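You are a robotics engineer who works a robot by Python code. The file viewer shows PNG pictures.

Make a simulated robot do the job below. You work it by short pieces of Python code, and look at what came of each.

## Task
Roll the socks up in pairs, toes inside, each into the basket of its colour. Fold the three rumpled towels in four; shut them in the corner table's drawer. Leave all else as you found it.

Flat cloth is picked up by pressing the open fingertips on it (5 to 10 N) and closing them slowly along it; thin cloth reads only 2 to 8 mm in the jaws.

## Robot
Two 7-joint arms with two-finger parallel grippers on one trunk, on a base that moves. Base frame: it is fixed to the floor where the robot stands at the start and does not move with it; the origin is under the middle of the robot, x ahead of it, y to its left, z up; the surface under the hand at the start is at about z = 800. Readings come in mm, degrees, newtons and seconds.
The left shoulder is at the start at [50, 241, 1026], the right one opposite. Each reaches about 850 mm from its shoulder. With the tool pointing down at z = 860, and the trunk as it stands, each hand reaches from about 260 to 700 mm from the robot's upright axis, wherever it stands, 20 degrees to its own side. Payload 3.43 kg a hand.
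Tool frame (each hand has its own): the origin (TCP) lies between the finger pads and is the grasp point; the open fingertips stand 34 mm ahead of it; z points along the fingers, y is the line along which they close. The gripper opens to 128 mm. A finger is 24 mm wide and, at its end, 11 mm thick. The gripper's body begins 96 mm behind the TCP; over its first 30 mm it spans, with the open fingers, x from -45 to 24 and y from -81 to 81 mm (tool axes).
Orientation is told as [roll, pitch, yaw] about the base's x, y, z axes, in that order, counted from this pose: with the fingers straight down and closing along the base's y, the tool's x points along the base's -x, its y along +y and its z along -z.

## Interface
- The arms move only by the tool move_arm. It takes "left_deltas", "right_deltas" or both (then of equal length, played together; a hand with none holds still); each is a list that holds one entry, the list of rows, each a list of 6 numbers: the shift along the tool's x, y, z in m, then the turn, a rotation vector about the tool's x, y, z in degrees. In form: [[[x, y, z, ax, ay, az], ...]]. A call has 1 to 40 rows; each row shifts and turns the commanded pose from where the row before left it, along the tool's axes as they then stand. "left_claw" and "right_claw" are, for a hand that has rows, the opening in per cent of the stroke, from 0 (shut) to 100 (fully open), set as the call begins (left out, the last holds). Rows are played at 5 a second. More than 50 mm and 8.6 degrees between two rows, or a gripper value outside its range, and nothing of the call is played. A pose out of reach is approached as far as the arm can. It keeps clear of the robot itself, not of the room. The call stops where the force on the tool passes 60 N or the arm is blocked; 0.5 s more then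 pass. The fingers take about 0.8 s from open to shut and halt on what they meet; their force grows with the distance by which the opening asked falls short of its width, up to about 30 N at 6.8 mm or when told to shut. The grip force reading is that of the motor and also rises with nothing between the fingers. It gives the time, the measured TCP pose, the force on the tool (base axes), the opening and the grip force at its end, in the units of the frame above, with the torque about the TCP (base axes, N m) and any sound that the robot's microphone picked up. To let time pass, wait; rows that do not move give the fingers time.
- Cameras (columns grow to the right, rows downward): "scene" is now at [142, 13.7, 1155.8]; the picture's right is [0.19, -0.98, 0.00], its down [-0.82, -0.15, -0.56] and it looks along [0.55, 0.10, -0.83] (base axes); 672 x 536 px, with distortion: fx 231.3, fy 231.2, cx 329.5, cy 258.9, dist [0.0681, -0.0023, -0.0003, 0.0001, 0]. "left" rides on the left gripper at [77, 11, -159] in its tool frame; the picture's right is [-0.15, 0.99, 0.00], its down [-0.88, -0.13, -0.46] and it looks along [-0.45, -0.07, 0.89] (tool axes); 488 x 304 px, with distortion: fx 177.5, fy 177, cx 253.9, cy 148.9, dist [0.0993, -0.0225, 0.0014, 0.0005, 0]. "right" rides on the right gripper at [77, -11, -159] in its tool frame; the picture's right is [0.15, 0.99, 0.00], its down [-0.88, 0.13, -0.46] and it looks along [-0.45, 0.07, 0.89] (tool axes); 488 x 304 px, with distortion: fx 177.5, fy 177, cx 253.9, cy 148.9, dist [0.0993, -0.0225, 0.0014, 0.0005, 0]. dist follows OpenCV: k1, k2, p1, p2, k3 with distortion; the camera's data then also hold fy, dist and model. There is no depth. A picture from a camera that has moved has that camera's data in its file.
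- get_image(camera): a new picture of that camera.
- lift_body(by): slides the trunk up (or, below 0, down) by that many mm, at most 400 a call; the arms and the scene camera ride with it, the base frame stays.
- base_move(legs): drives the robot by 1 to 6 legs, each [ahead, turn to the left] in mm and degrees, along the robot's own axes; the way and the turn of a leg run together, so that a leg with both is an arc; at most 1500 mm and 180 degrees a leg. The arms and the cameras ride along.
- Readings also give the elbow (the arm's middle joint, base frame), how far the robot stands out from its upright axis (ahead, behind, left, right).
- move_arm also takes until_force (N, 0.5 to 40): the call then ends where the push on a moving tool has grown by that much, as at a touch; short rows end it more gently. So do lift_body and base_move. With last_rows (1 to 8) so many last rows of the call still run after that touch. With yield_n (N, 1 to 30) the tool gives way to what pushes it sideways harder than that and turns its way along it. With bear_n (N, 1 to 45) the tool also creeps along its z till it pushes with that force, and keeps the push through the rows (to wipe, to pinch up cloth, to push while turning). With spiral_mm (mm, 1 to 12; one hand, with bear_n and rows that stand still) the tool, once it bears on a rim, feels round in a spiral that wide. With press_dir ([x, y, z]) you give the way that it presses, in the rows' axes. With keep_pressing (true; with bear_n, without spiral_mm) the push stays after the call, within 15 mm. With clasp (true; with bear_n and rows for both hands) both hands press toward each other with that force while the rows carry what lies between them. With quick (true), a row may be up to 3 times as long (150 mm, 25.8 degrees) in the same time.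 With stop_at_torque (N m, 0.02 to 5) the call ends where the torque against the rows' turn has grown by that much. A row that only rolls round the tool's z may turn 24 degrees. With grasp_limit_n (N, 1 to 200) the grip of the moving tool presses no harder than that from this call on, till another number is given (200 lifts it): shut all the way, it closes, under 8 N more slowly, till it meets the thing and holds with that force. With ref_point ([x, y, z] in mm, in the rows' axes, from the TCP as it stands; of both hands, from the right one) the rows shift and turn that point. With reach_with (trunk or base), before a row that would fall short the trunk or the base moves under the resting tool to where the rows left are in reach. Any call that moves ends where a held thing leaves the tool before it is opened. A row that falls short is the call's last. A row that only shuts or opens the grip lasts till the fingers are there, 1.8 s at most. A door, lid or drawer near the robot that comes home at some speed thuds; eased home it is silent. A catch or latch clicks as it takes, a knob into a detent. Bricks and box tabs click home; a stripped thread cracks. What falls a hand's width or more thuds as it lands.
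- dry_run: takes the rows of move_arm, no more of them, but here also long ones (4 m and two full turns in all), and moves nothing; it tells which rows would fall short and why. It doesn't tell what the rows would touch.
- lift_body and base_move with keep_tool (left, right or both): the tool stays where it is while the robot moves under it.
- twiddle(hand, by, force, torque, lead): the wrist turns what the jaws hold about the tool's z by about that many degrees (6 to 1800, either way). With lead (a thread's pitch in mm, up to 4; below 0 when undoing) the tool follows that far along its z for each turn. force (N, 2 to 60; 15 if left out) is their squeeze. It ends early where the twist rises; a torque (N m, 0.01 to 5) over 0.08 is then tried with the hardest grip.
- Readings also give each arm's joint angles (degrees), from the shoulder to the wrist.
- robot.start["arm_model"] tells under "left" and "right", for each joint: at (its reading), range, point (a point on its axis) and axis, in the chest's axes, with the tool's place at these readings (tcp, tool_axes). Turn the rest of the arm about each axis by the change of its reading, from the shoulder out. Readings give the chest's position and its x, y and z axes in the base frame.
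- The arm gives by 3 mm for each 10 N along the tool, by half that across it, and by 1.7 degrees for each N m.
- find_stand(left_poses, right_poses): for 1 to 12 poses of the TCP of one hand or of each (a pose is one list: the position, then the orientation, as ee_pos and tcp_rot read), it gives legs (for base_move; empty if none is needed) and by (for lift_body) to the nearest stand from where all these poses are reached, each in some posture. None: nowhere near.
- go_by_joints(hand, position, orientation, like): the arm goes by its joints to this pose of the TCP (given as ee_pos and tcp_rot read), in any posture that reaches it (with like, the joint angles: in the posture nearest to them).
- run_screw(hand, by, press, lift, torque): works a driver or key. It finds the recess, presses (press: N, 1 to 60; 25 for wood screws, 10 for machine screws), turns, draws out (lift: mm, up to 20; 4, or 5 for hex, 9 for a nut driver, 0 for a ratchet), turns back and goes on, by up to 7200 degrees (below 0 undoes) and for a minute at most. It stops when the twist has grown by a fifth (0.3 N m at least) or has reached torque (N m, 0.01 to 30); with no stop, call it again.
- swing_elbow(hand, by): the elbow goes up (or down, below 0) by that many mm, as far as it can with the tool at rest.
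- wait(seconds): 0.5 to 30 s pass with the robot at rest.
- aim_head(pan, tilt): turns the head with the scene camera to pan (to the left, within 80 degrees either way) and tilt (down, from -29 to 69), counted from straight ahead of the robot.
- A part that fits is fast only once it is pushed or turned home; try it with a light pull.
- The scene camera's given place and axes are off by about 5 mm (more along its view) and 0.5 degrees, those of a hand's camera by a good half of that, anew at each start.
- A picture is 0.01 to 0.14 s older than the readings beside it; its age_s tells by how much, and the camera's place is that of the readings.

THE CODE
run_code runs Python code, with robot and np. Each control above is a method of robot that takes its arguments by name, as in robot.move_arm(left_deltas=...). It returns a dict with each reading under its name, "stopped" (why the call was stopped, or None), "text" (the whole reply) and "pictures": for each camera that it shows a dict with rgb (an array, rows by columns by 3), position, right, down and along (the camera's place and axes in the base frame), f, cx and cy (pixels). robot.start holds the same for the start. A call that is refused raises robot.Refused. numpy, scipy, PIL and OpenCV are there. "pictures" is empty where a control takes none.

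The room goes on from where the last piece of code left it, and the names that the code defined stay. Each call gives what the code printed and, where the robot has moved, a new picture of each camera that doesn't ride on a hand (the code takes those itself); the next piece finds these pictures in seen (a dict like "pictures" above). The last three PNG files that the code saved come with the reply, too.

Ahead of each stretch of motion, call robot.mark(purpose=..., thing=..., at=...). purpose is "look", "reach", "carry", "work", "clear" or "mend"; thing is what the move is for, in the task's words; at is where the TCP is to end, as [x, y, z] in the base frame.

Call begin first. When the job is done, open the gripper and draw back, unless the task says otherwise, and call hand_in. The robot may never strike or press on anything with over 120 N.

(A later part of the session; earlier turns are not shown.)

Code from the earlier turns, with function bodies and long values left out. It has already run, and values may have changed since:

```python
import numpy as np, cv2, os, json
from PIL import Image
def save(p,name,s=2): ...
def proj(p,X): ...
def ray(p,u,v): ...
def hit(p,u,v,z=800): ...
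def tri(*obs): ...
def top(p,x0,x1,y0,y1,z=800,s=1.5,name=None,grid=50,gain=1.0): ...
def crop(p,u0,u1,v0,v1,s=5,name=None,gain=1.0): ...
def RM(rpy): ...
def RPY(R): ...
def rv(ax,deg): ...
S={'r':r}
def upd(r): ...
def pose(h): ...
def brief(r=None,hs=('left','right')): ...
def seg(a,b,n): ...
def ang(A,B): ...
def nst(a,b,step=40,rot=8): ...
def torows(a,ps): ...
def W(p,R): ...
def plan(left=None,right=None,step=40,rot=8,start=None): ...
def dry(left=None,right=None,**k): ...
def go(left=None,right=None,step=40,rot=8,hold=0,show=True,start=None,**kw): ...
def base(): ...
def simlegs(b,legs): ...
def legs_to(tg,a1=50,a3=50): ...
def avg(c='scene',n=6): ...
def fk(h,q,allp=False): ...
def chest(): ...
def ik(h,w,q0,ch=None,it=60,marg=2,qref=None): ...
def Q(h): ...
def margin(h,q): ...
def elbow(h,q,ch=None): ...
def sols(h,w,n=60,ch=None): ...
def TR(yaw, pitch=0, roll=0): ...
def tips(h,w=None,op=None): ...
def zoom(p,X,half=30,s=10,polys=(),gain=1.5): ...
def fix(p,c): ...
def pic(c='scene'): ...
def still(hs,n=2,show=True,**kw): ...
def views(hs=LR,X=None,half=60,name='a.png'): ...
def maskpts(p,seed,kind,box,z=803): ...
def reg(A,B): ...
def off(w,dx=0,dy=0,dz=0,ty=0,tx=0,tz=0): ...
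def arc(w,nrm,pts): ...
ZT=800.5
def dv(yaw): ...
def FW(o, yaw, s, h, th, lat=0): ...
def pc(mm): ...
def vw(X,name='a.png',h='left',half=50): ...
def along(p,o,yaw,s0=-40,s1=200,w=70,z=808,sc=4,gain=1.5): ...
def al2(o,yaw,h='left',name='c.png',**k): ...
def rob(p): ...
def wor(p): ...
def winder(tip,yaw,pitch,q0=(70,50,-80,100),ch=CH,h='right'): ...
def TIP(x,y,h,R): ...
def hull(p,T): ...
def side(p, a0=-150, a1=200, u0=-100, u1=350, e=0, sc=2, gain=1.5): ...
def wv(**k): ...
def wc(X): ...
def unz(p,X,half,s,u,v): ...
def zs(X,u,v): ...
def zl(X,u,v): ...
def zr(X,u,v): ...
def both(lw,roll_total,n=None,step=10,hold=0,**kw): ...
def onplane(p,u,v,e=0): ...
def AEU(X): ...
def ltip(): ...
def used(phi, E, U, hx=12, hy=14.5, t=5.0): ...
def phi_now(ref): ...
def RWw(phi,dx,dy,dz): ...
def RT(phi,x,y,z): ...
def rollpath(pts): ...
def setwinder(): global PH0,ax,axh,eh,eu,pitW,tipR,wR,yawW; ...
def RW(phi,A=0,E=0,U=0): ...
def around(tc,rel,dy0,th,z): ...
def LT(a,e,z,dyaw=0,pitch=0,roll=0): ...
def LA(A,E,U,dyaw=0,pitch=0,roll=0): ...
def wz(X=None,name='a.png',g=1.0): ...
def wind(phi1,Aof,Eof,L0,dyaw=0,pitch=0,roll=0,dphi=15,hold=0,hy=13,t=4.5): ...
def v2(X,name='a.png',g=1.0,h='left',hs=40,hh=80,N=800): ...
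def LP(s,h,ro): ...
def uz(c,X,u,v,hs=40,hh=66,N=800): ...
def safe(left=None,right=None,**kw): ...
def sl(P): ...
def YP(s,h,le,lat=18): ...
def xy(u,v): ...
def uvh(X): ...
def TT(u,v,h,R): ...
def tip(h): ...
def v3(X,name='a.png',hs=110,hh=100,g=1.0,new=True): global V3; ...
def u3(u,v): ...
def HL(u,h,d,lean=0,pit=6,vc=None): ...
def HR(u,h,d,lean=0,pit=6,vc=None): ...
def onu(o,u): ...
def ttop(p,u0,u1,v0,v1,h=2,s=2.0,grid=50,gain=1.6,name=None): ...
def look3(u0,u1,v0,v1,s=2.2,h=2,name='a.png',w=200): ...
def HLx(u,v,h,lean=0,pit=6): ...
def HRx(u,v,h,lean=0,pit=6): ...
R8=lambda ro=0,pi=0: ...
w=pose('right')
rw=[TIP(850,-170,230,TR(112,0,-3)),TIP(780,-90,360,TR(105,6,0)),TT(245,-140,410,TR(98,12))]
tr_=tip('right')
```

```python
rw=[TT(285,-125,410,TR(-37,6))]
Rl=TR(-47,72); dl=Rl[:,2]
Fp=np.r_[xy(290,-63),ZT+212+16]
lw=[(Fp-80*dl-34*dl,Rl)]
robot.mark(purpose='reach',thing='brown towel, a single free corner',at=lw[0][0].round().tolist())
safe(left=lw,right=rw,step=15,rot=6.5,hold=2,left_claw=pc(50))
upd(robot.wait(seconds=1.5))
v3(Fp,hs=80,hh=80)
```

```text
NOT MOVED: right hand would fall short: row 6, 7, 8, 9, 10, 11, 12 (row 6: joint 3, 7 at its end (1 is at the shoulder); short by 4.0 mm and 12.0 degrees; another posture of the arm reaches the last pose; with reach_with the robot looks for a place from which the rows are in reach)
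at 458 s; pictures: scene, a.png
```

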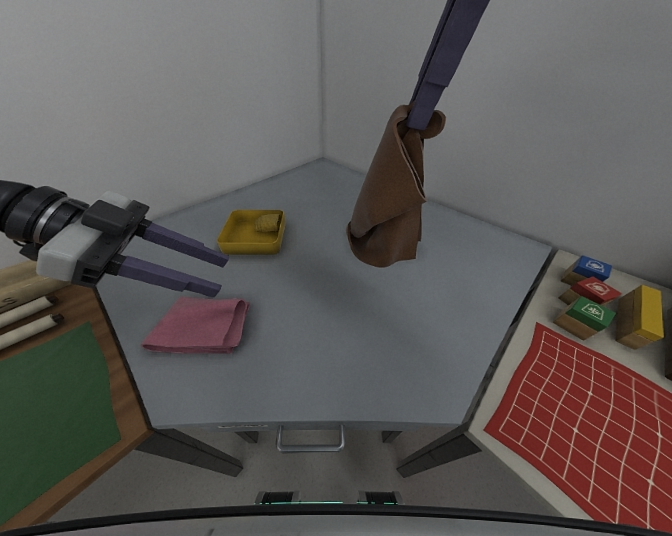

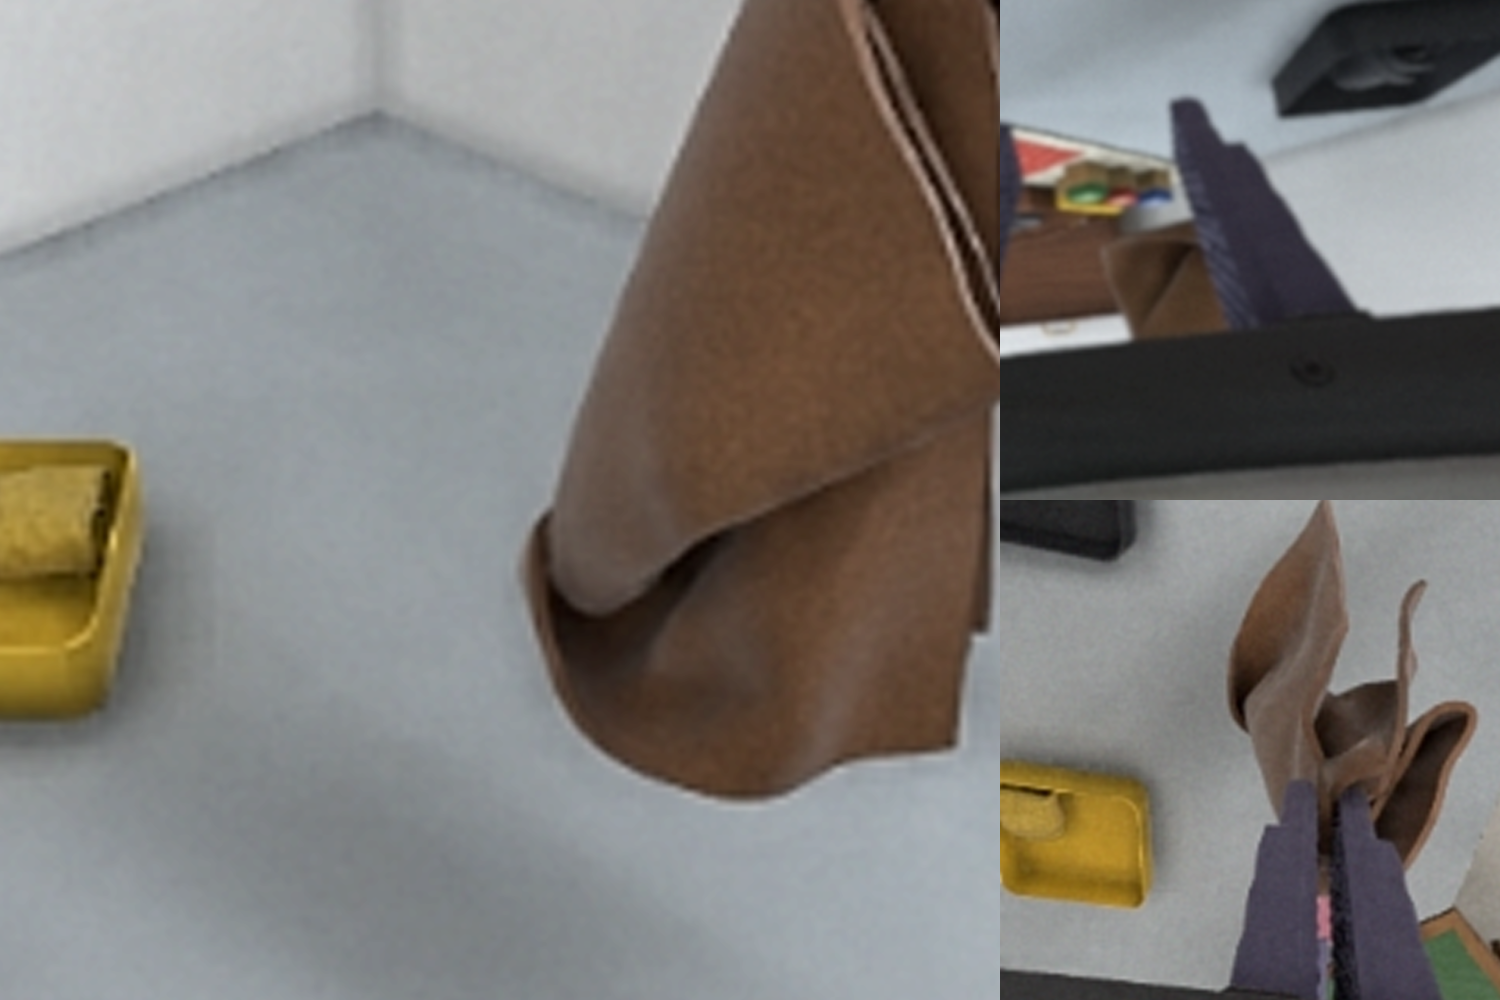

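```python
rw=[TT(255,-135,410,TR(170,4)),TT(262,-130,410,TR(240,0)),TT(270,-125,410,TR(313,0))]
Rl=TR(-57,72); dl=Rl[:,2]
Fp=np.r_[xy(286,-65),ZT+212+16]
l1=(Fp-85*dl-34*dl,Rl); l0=pose('left')
lw=[l0,seg(l0,l1,2)[0],l1]
safe(left=lw,right=rw,step=15,rot=8,hold=2,left_claw=pc(50))
upd(robot.wait(seconds=1.5))
v3(Fp,hs=80,hh=80)
```

```text
t 464.4 stopped None
  left [685.5, 303.5, 1065.7] [0.7, -71.8, -57.9] F [-1.8, -0.3, 6.2] open 49.6 g 0.0 q [101.0, 63.6, -104.5, 119.6, 131.3, -15.4, -41.8] elb [346.0, 696.0, 1173.0]
  right [740.4, 146.9, 1244.1] [-0.1, 0.2, -47.2] F [-0.1, 0.4, -0.6] open 5.0 g 23.0 q [128.8, 3.2, -100.1, 37.2, -59.0, 116.0, -86.8] elb [544.0, -32.0, 1340.0]
  >> left joints allow a turn about the tool's z of: [150.0, -240.0] | right joints allow a turn about the tool's z of: [270.0, -80.0]
at 466 s; pictures: scene, a.png
```

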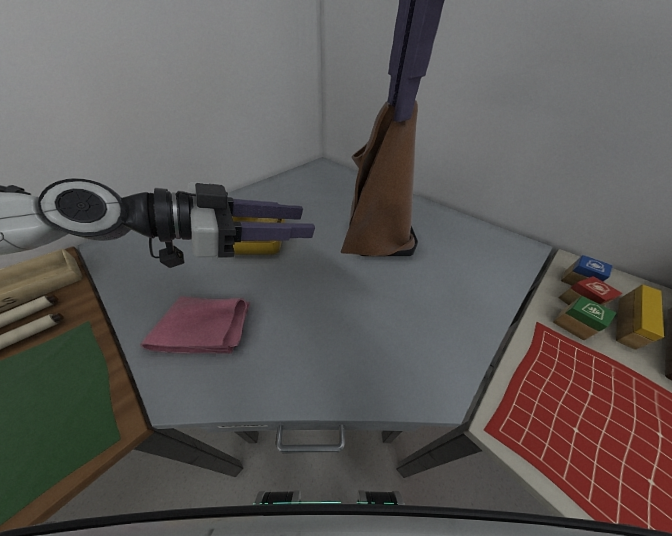

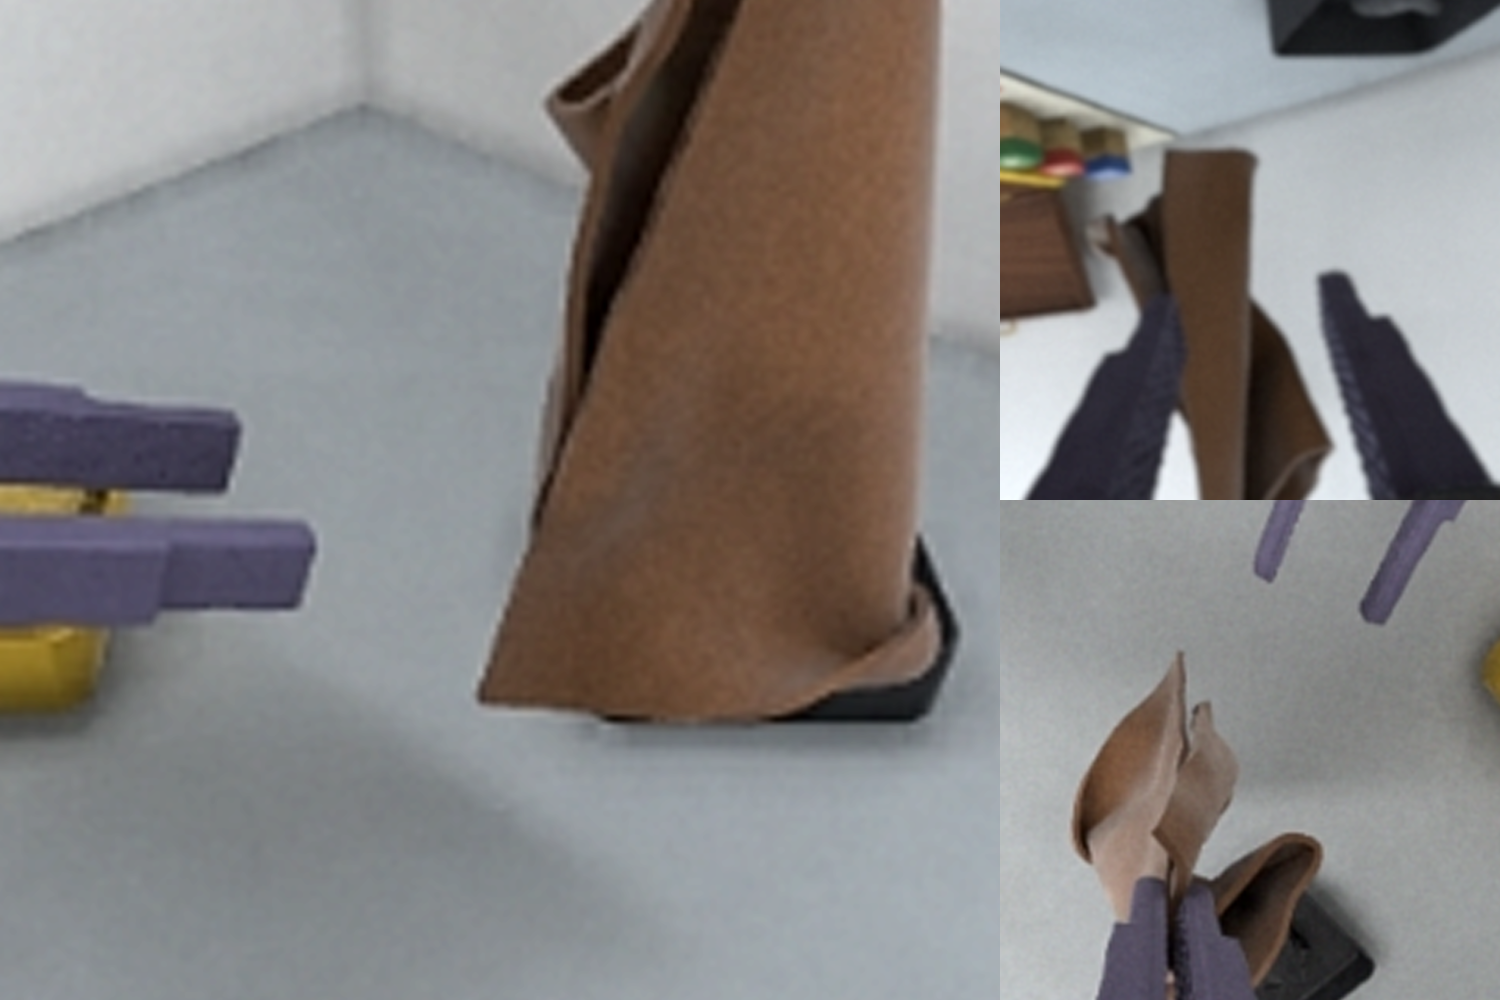

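```python
tr_=tip('right'); print('grip',uvh(tr_))
for nm,o in {'B':[(480,700),(1181,652)],'B3':[(480,700),(1181,652),(1100,230)],'F':[(1207,703),(1167,152)],'F2':[(1238,770),(1255,155)],'fold':[(548,103),(1318,845),(1330,447)]}.items():
    a,e=tri(*[u3(*x) for x in o]); print(nm,uvh(a),e,round(np.linalg.norm(a-tr_)))
Image.fromarray(np.hstack([zoom(S['scene'],tr_-[0,0,50],50,8,gain=2.2),zoom(S['right'],tr_-[0,0,130],50,8,gain=1.8)])).save('a.png')
Image.fromarray(zoom(S['left'],tr_-[0,0,190],70,7,gain=2.4)).save('b.png')
```

```text
grip [ 270.3 -125.1  409.8]
B [216.3 -56.1 208.2] [0.9, 0.9] 220
B3 [214.  -56.2 211.3] [1.0, 2.5, 1.9] 217
F [249.9 -63.5 179.2] [0.3, 0.3] 240
F2 [298.6 -78.  179.5] [2.2, 2.2] 237
fold [318.6 -72.4 339.6] [4.5, 1.0, 4.0] 100
at 466 s; pictures: a.png, b.png
```

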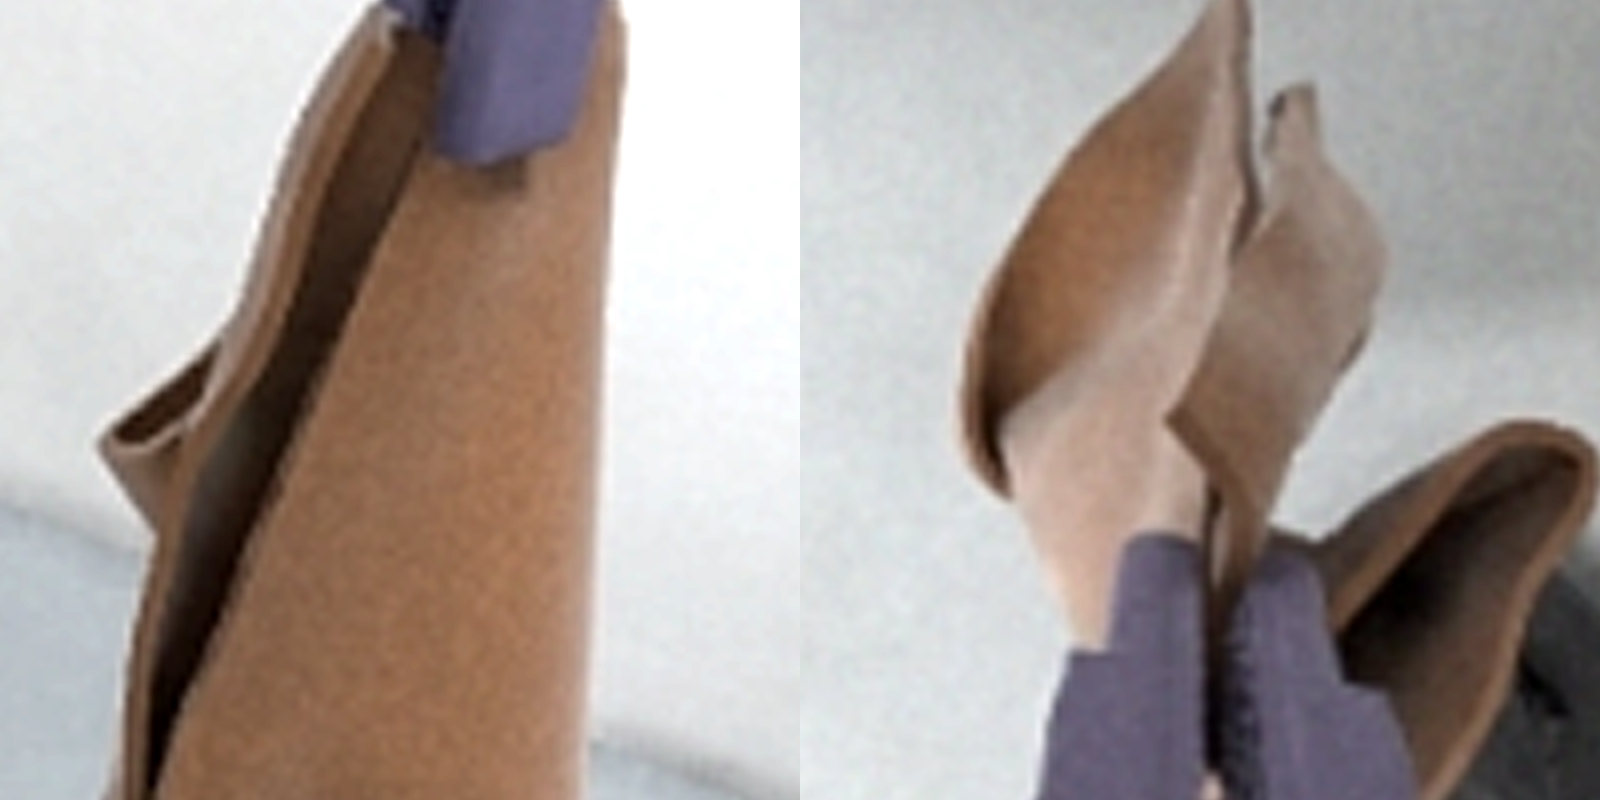

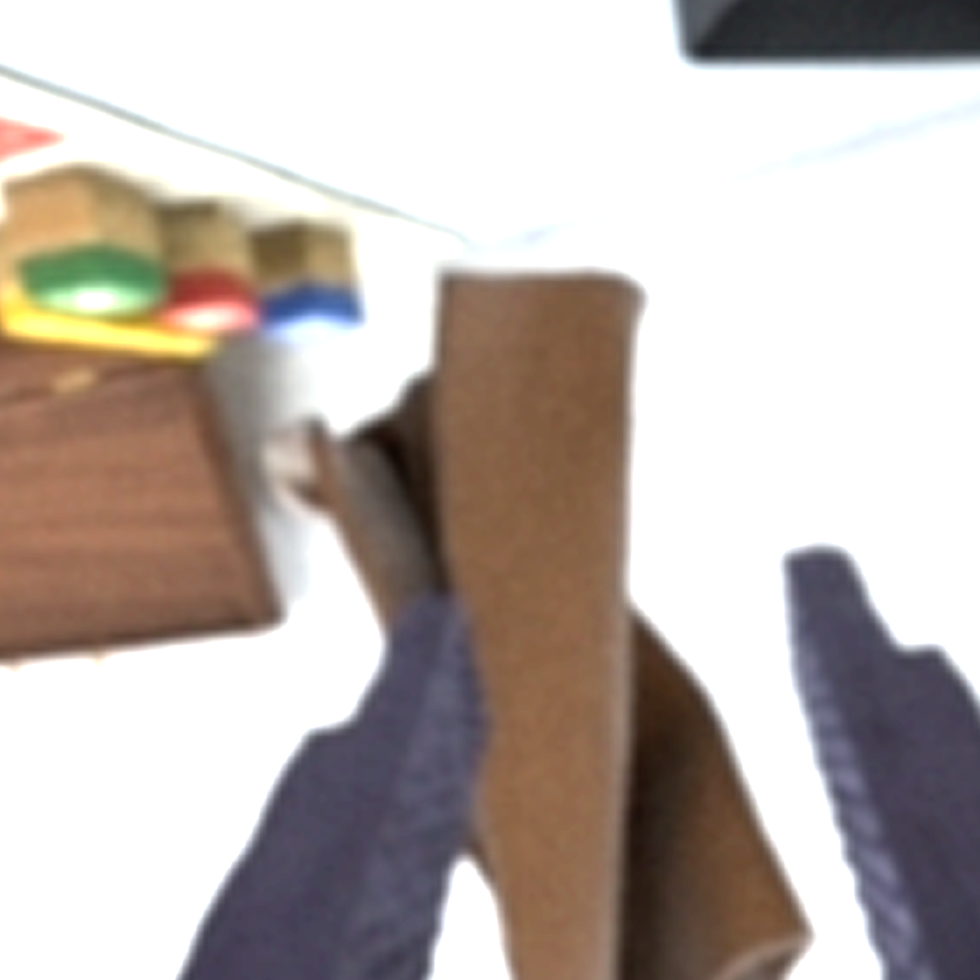

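```python
Bx=np.r_[xy(215,-56),ZT+210]
Rl=TR(-62,74); dl=Rl[:,2]
tg=Bx+27*dl-15*Rl[:,0]-3*Rl[:,1]
robot.mark(purpose='reach',thing='brown towel, a single free corner',at=(tg-34*dl).round().tolist())
safe(left=[(tg-(34+50)*dl,Rl)],step=18,left_claw=pc(36),hold=1)
v3(Bx,hs=50,hh=50)
```

```text
t 467.2 stopped None
  left [649.2, 250.0, 1040.4] [-0.8, -73.8, -61.3] F [-2.3, -0.1, 6.4] open 35.6 g 0.1 q [96.7, 59.6, -106.4, 125.3, 127.2, -7.4, -41.5] elb [367.0, 687.0, 1162.0]
  >> left joints allow a turn about the tool's z of: [150.0, -250.0]
at 468 s; pictures: scene, a.png
```

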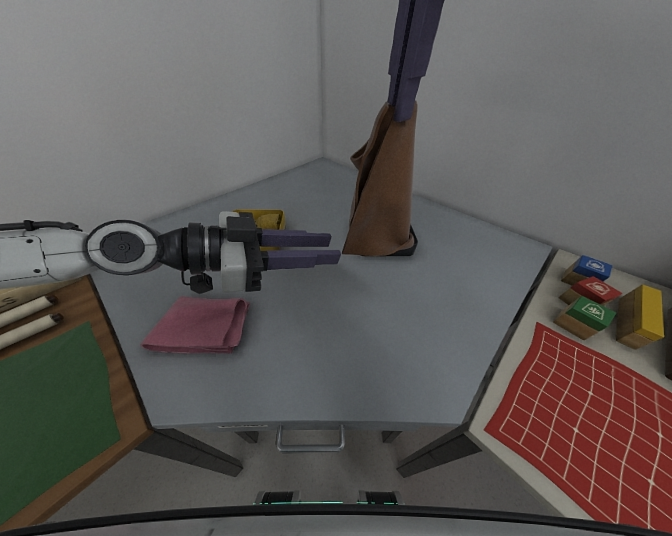

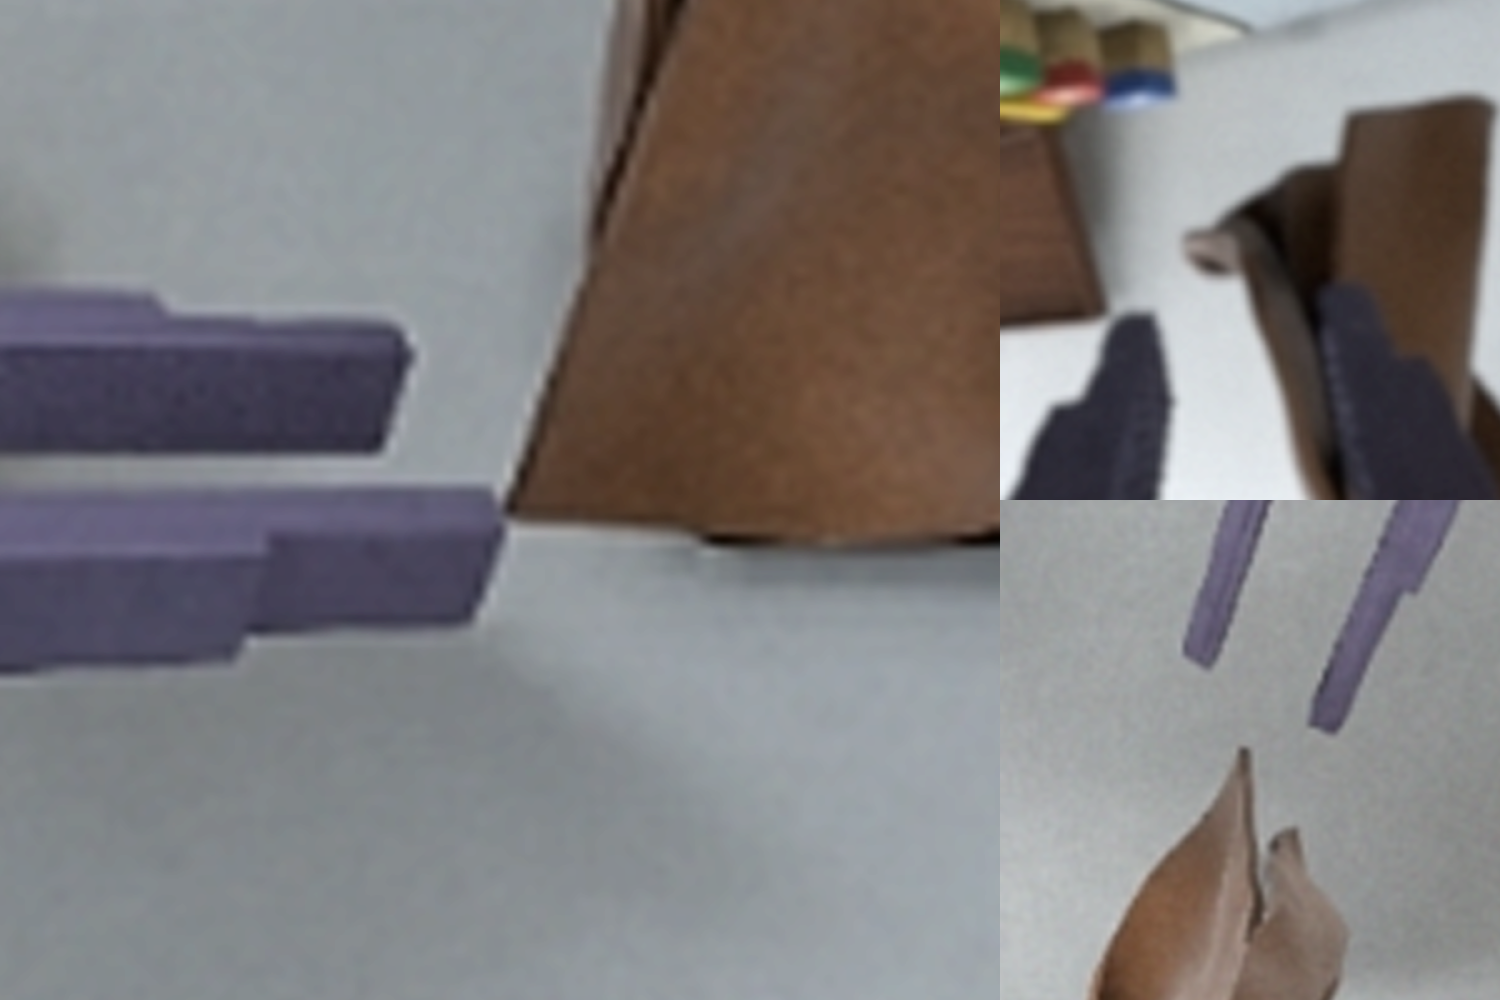

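```python
w=pose('left')
go(left=[off(w,tz=49,ty=-3)],step=14,left_claw=pc(32),show=False,hold=1)
q=pic('right')
still(['left'],3,left_claw=0,grasp_limit_n=200)
v3(Bx,hs=50,hh=50); Image.fromarray(zoom(q,Bx,50,7)).save('b.png')
```

```text
t 470.2 stopped None
  left [669.1, 207.3, 1027.1] [0.3, -74.0, -62.4] F [-3.4, 0.4, 6.9] open 2.8 g 30.1 q [101.8, 47.8, -114.9, 121.2, 125.7, 2.3, -37.0] elb [418.0, 654.0, 1185.0]
  >> left joints allow a turn about the tool's z of: [170.0, -240.0]
at 471 s; pictures: scene, a.png, b.png
```

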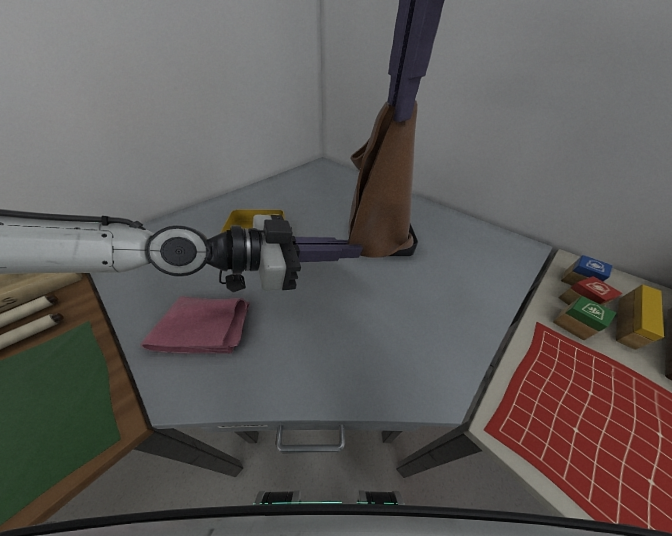

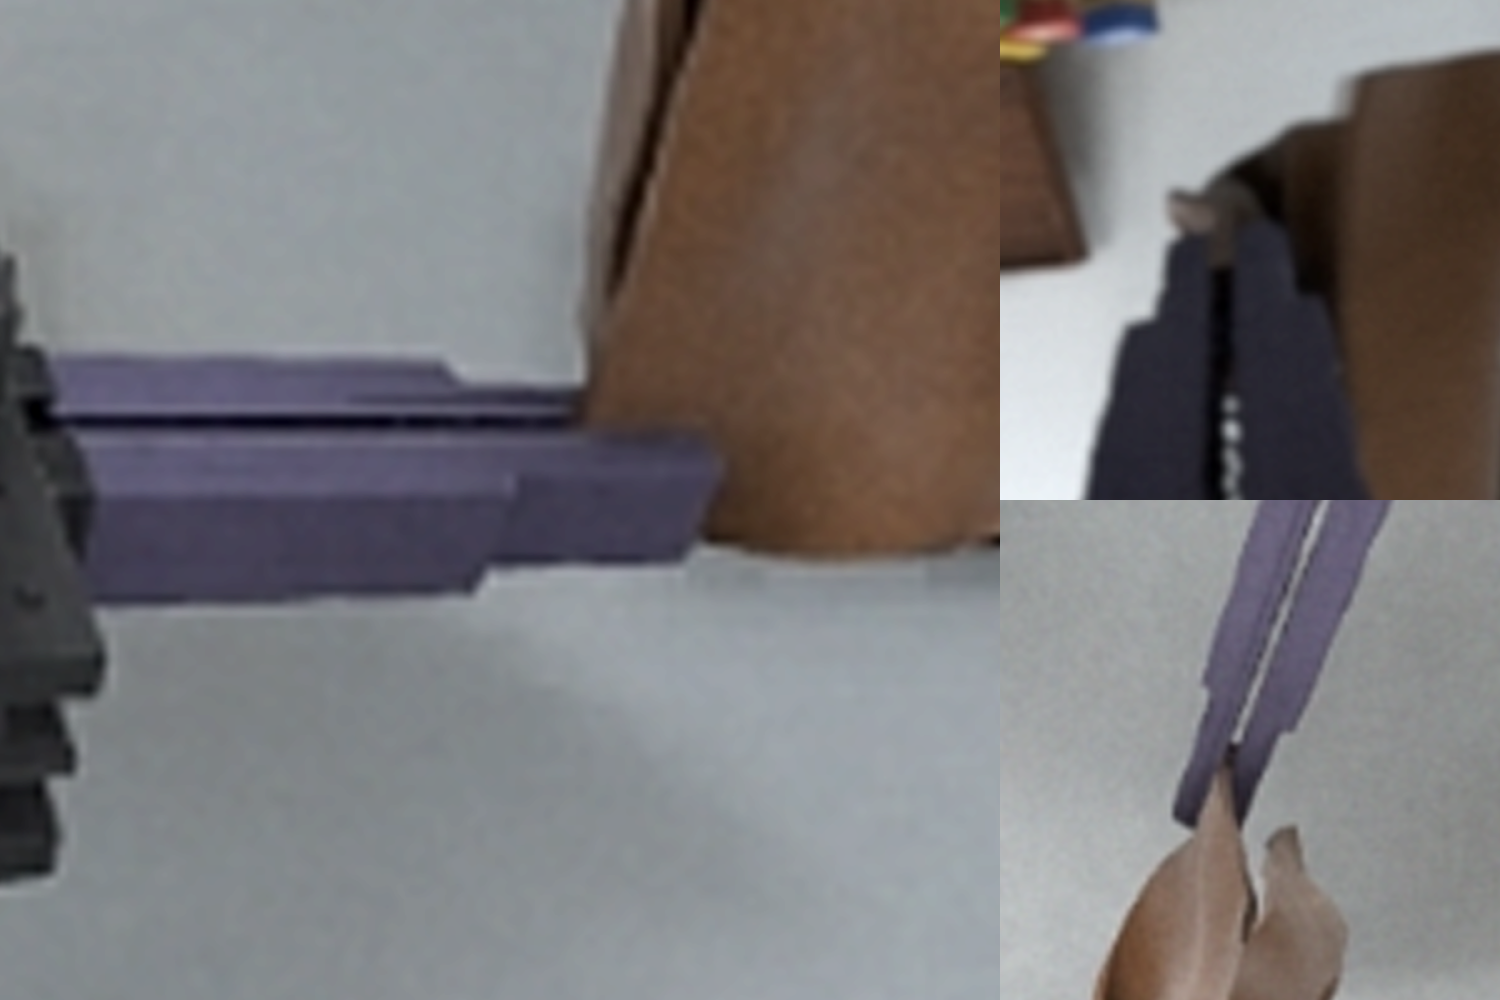

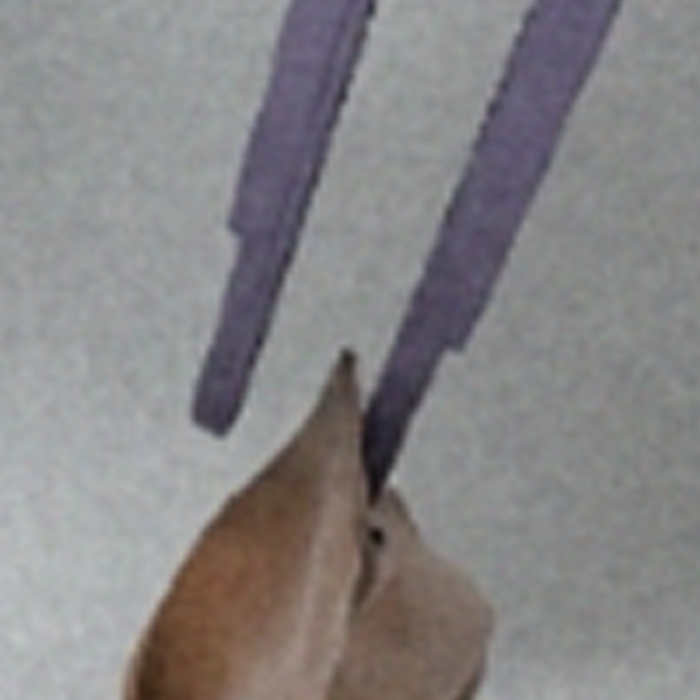

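```python
lw=[TT(228,-20,270,TR(-70,52)),TT(235,55,350,TR(-78,28)),TT(240,70,400,TR(-82,14))]
robot.mark(purpose='mend',thing='brown towel: change from the doubled grip to one corner',at=lw[-1][0].round().tolist())
r0=pose('right')
ok=safe(left=lw,right=[r0,TT(262,-125,400,TR(-52,-3)),TT(250,-115,370,TR(-62,-8))],step=22,rot=7)
if ok:
    still(['right'],2,right_claw=pc(56),grasp_limit_n=200,show=False)
    safe(right=[TT(240,-170,375,TR(-75,-20)),TT(215,-170,250,TR(-100,-55))],step=28,rot=8)
    upd(robot.wait(seconds=2))
    v3(tip('left')-[0,0,190],hs=110,hh=100)
```

```text
t 474.0 stopped None
  left [680.7, 343.5, 1233.3] [0.0, -14.3, -81.8] F [-0.5, -2.5, -1.5] open 2.8 g 29.8 q [136.1, 22.2, -109.8, 63.6, 139.3, -98.9, -47.3] elb [426.0, 536.0, 1356.0]
  right [720.3, 150.0, 1204.2] [0.0, 8.3, -61.7] F [0.1, 1.1, 0.8] open 5.0 g 22.8 q [127.5, 14.7, -100.6, 57.4, -50.9, 105.2, -63.1] elb [553.0, -94.0, 1331.0]
  >> left joints allow a turn about the tool's z of: [130.0, -230.0] | right joints allow a turn about the tool's z of: [250.0, -110.0]
t 477.6 stopped None
  right [687.6, 67.4, 1069.9] [0.6, 55.0, -99.5] F [-3.1, 1.8, 2.9] open 55.8 g 0.1 q [110.0, 72.9, -102.2, 115.7, -49.1, 47.4, -41.5] elb [449.0, -342.0, 1183.0]
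  >> right joints allow a turn about the tool's z of: [230.0, -130.0]
at 480 s; pictures: scene, a.png
```

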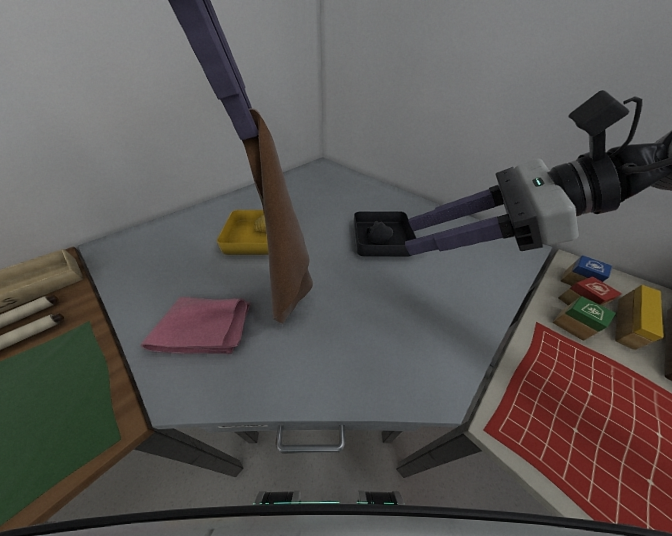

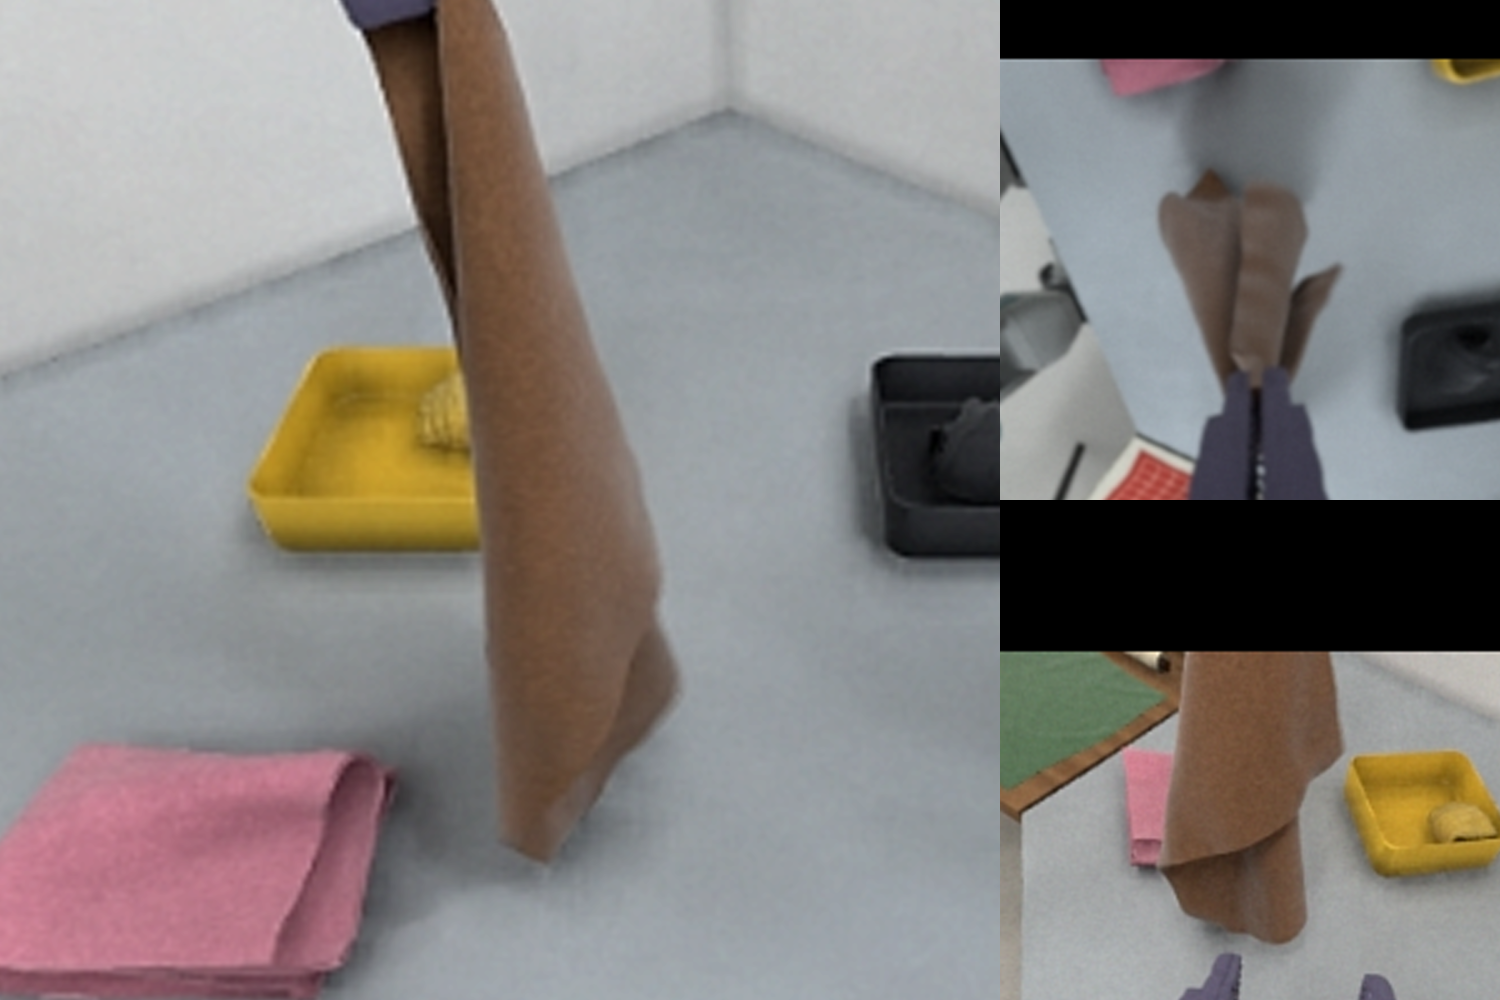

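```python
tl=tip('left'); print('grip',uvh(tl))
for nm,o in {'A':[(1343,752),(1341,266)],'fold':[(1161,865),(547,862)],'bot':[(1311,783),(660,590)]}.items():
    a,e=tri(*[u3(*x) for x in o]); print(nm,uvh(a),e,round(np.linalg.norm(a-tl)))
Ax,_=tri(u3(1343,752),u3(1341,266)); print(proj(S['scene'],Ax))
Image.fromarray(np.hstack([zoom(S['right'],Ax,50,8,gain=2.0),zoom(S['left'],Ax,25,16,gain=1.8)])).save('a.png'); save(S['right'],'b.png',2)
```

```text
grip [239.7  70.2 399.4]
A [306.6  49.6 218.4] [1.0, 1.0] 194
fold [148.3  59.  102.2] [12.0, 12.0] 311
bot [252.4  15.7 190.1] [33.2, 33.2] 217
[287.38426773 218.54713867]
at 480 s; pictures: a.png, b.png
```

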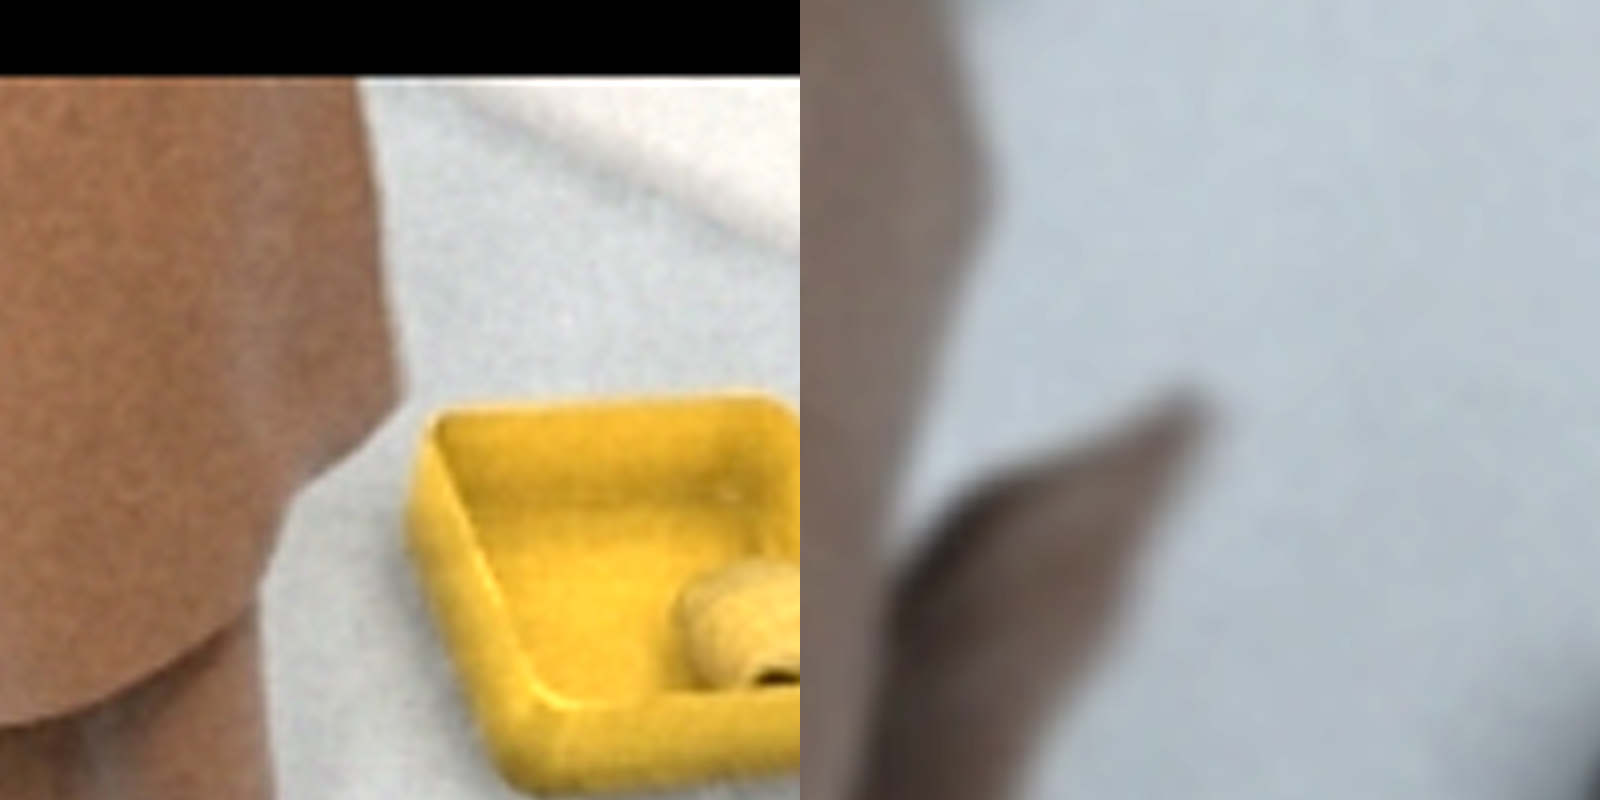

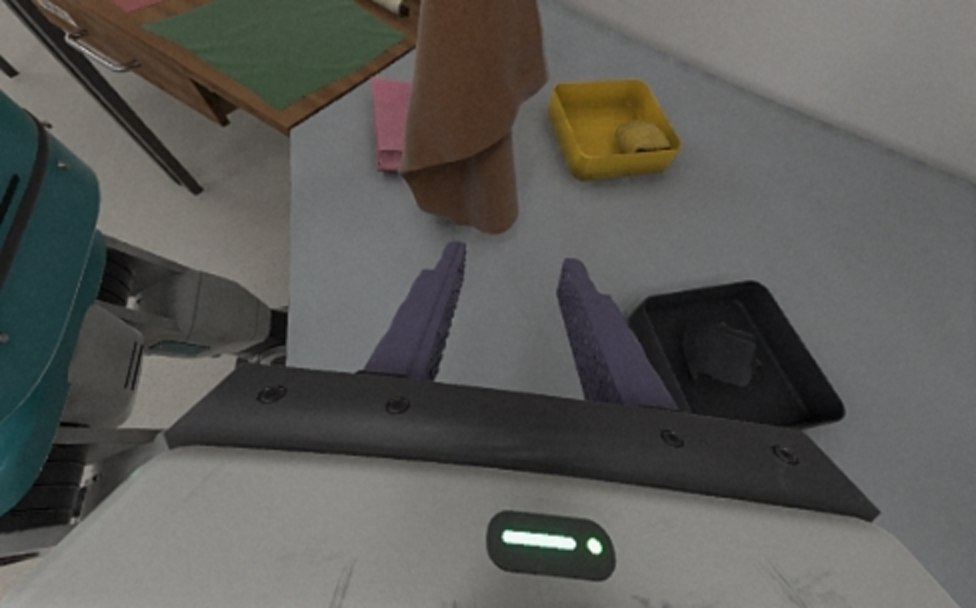

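```python
lw=[TT(250,75,395,TR(-140,4,6)),TT(265,80,390,TR(-197,0,8))]
Rr=TR(-93,-72); dr=Rr[:,2]
Ap=np.r_[xy(215,32),ZT+208+15]
r0=pose('right'); r1=(Ap-80*dr-34*dr,Rr)
rw=[seg(r0,r1,2)[0],r1]
robot.mark(purpose='reach',thing='brown towel, second corner',at=r1[0].round().tolist())
if safe(left=lw,right=rw,step=15,rot=7,hold=2,right_claw=pc(52)):
    upd(robot.wait(seconds=1.5))
    v3(Ap,hs=70,hh=70)
```

```text
t 484.8 stopped None
  left [707.2, 353.8, 1224.1] [8.2, 0.0, 162.9] F [-0.4, 1.4, -0.8] open 2.8 g 30.0 q [125.0, 14.2, -95.2, 47.7, 122.6, -113.2, -164.5] elb [474.1, 500.0, 1323.0]
  right [657.4, 185.5, 1059.0] [0.7, 72.2, -92.3] F [-3.2, 2.1, 3.0] open 51.8 g 0.0 q [92.3, 61.1, -96.3, 118.9, -36.2, 24.4, -59.2] elb [507.0, -305.0, 1154.0]
  >> left joints allow a turn about the tool's z of: [10.0, -350.0] | right joints allow a turn about the tool's z of: [300.0, -130.0]
at 487 s; pictures: scene, a.png
```

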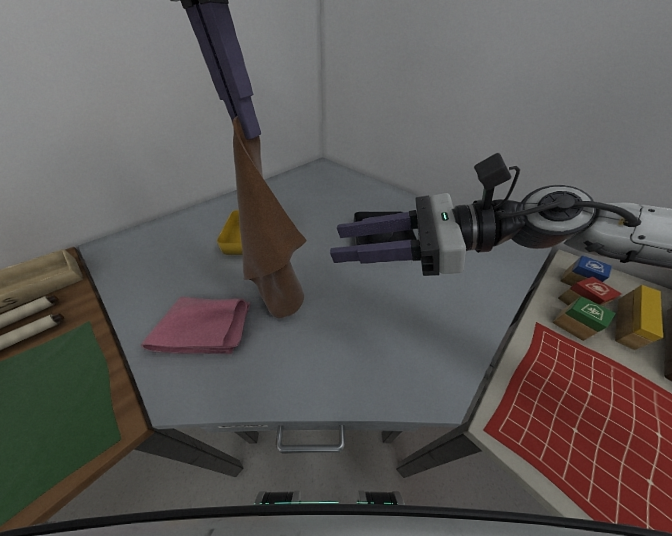

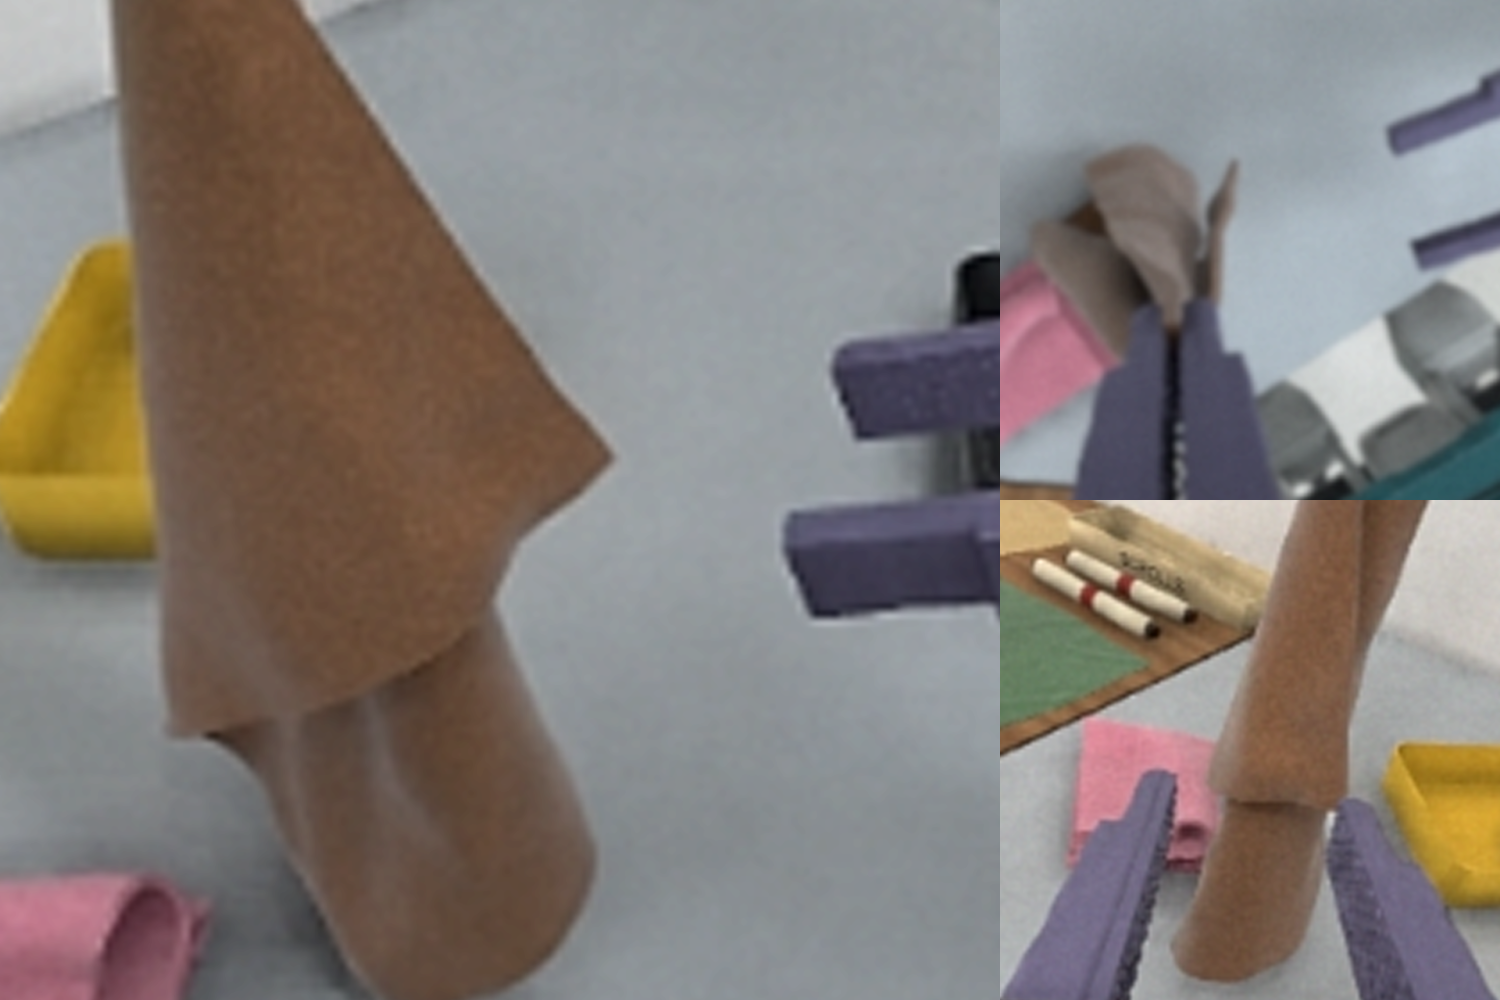

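```python
tl=tip('left'); print('grip',uvh(tl),'right',uvh(tip('right')))
for nm,o in {'A':[(615,457),(1236,160)],'A3':[(615,457),(1236,160),(1346,792)],'k':[(520,538),(1300,802)],'k2':[(500,590),(1275,800)],'k3':[(430,660),(1230,797)]}.items():
    a,e=tri(*[u3(*x) for x in o]); print(nm,uvh(a),e,round(np.linalg.norm(a-tl)))
Ax,_=tri(u3(615,457),u3(1236,160))
Image.fromarray(np.hstack([zoom(S['right'],Ax,40,10,gain=2.0),zoom(S['left'],Ax,25,16,gain=1.8)])).save('a.png')
```

```text
grip [264.9  80.3 389.9] right [200.  -43.2 248.2]
A [259.4  10.4 201.3] [1.1, 1.1] 201
A3 [257.3  12.5 209.3] [6.0, 3.5, 6.0] 193
k [242.6  35.7 189.7] [2.4, 2.4] 206
k2 [230.5  41.1 184.3] [4.4, 4.4] 212
k3 [212.3  58.1 173.8] [2.7, 2.7] 224
at 487 s; pictures: a.png
```

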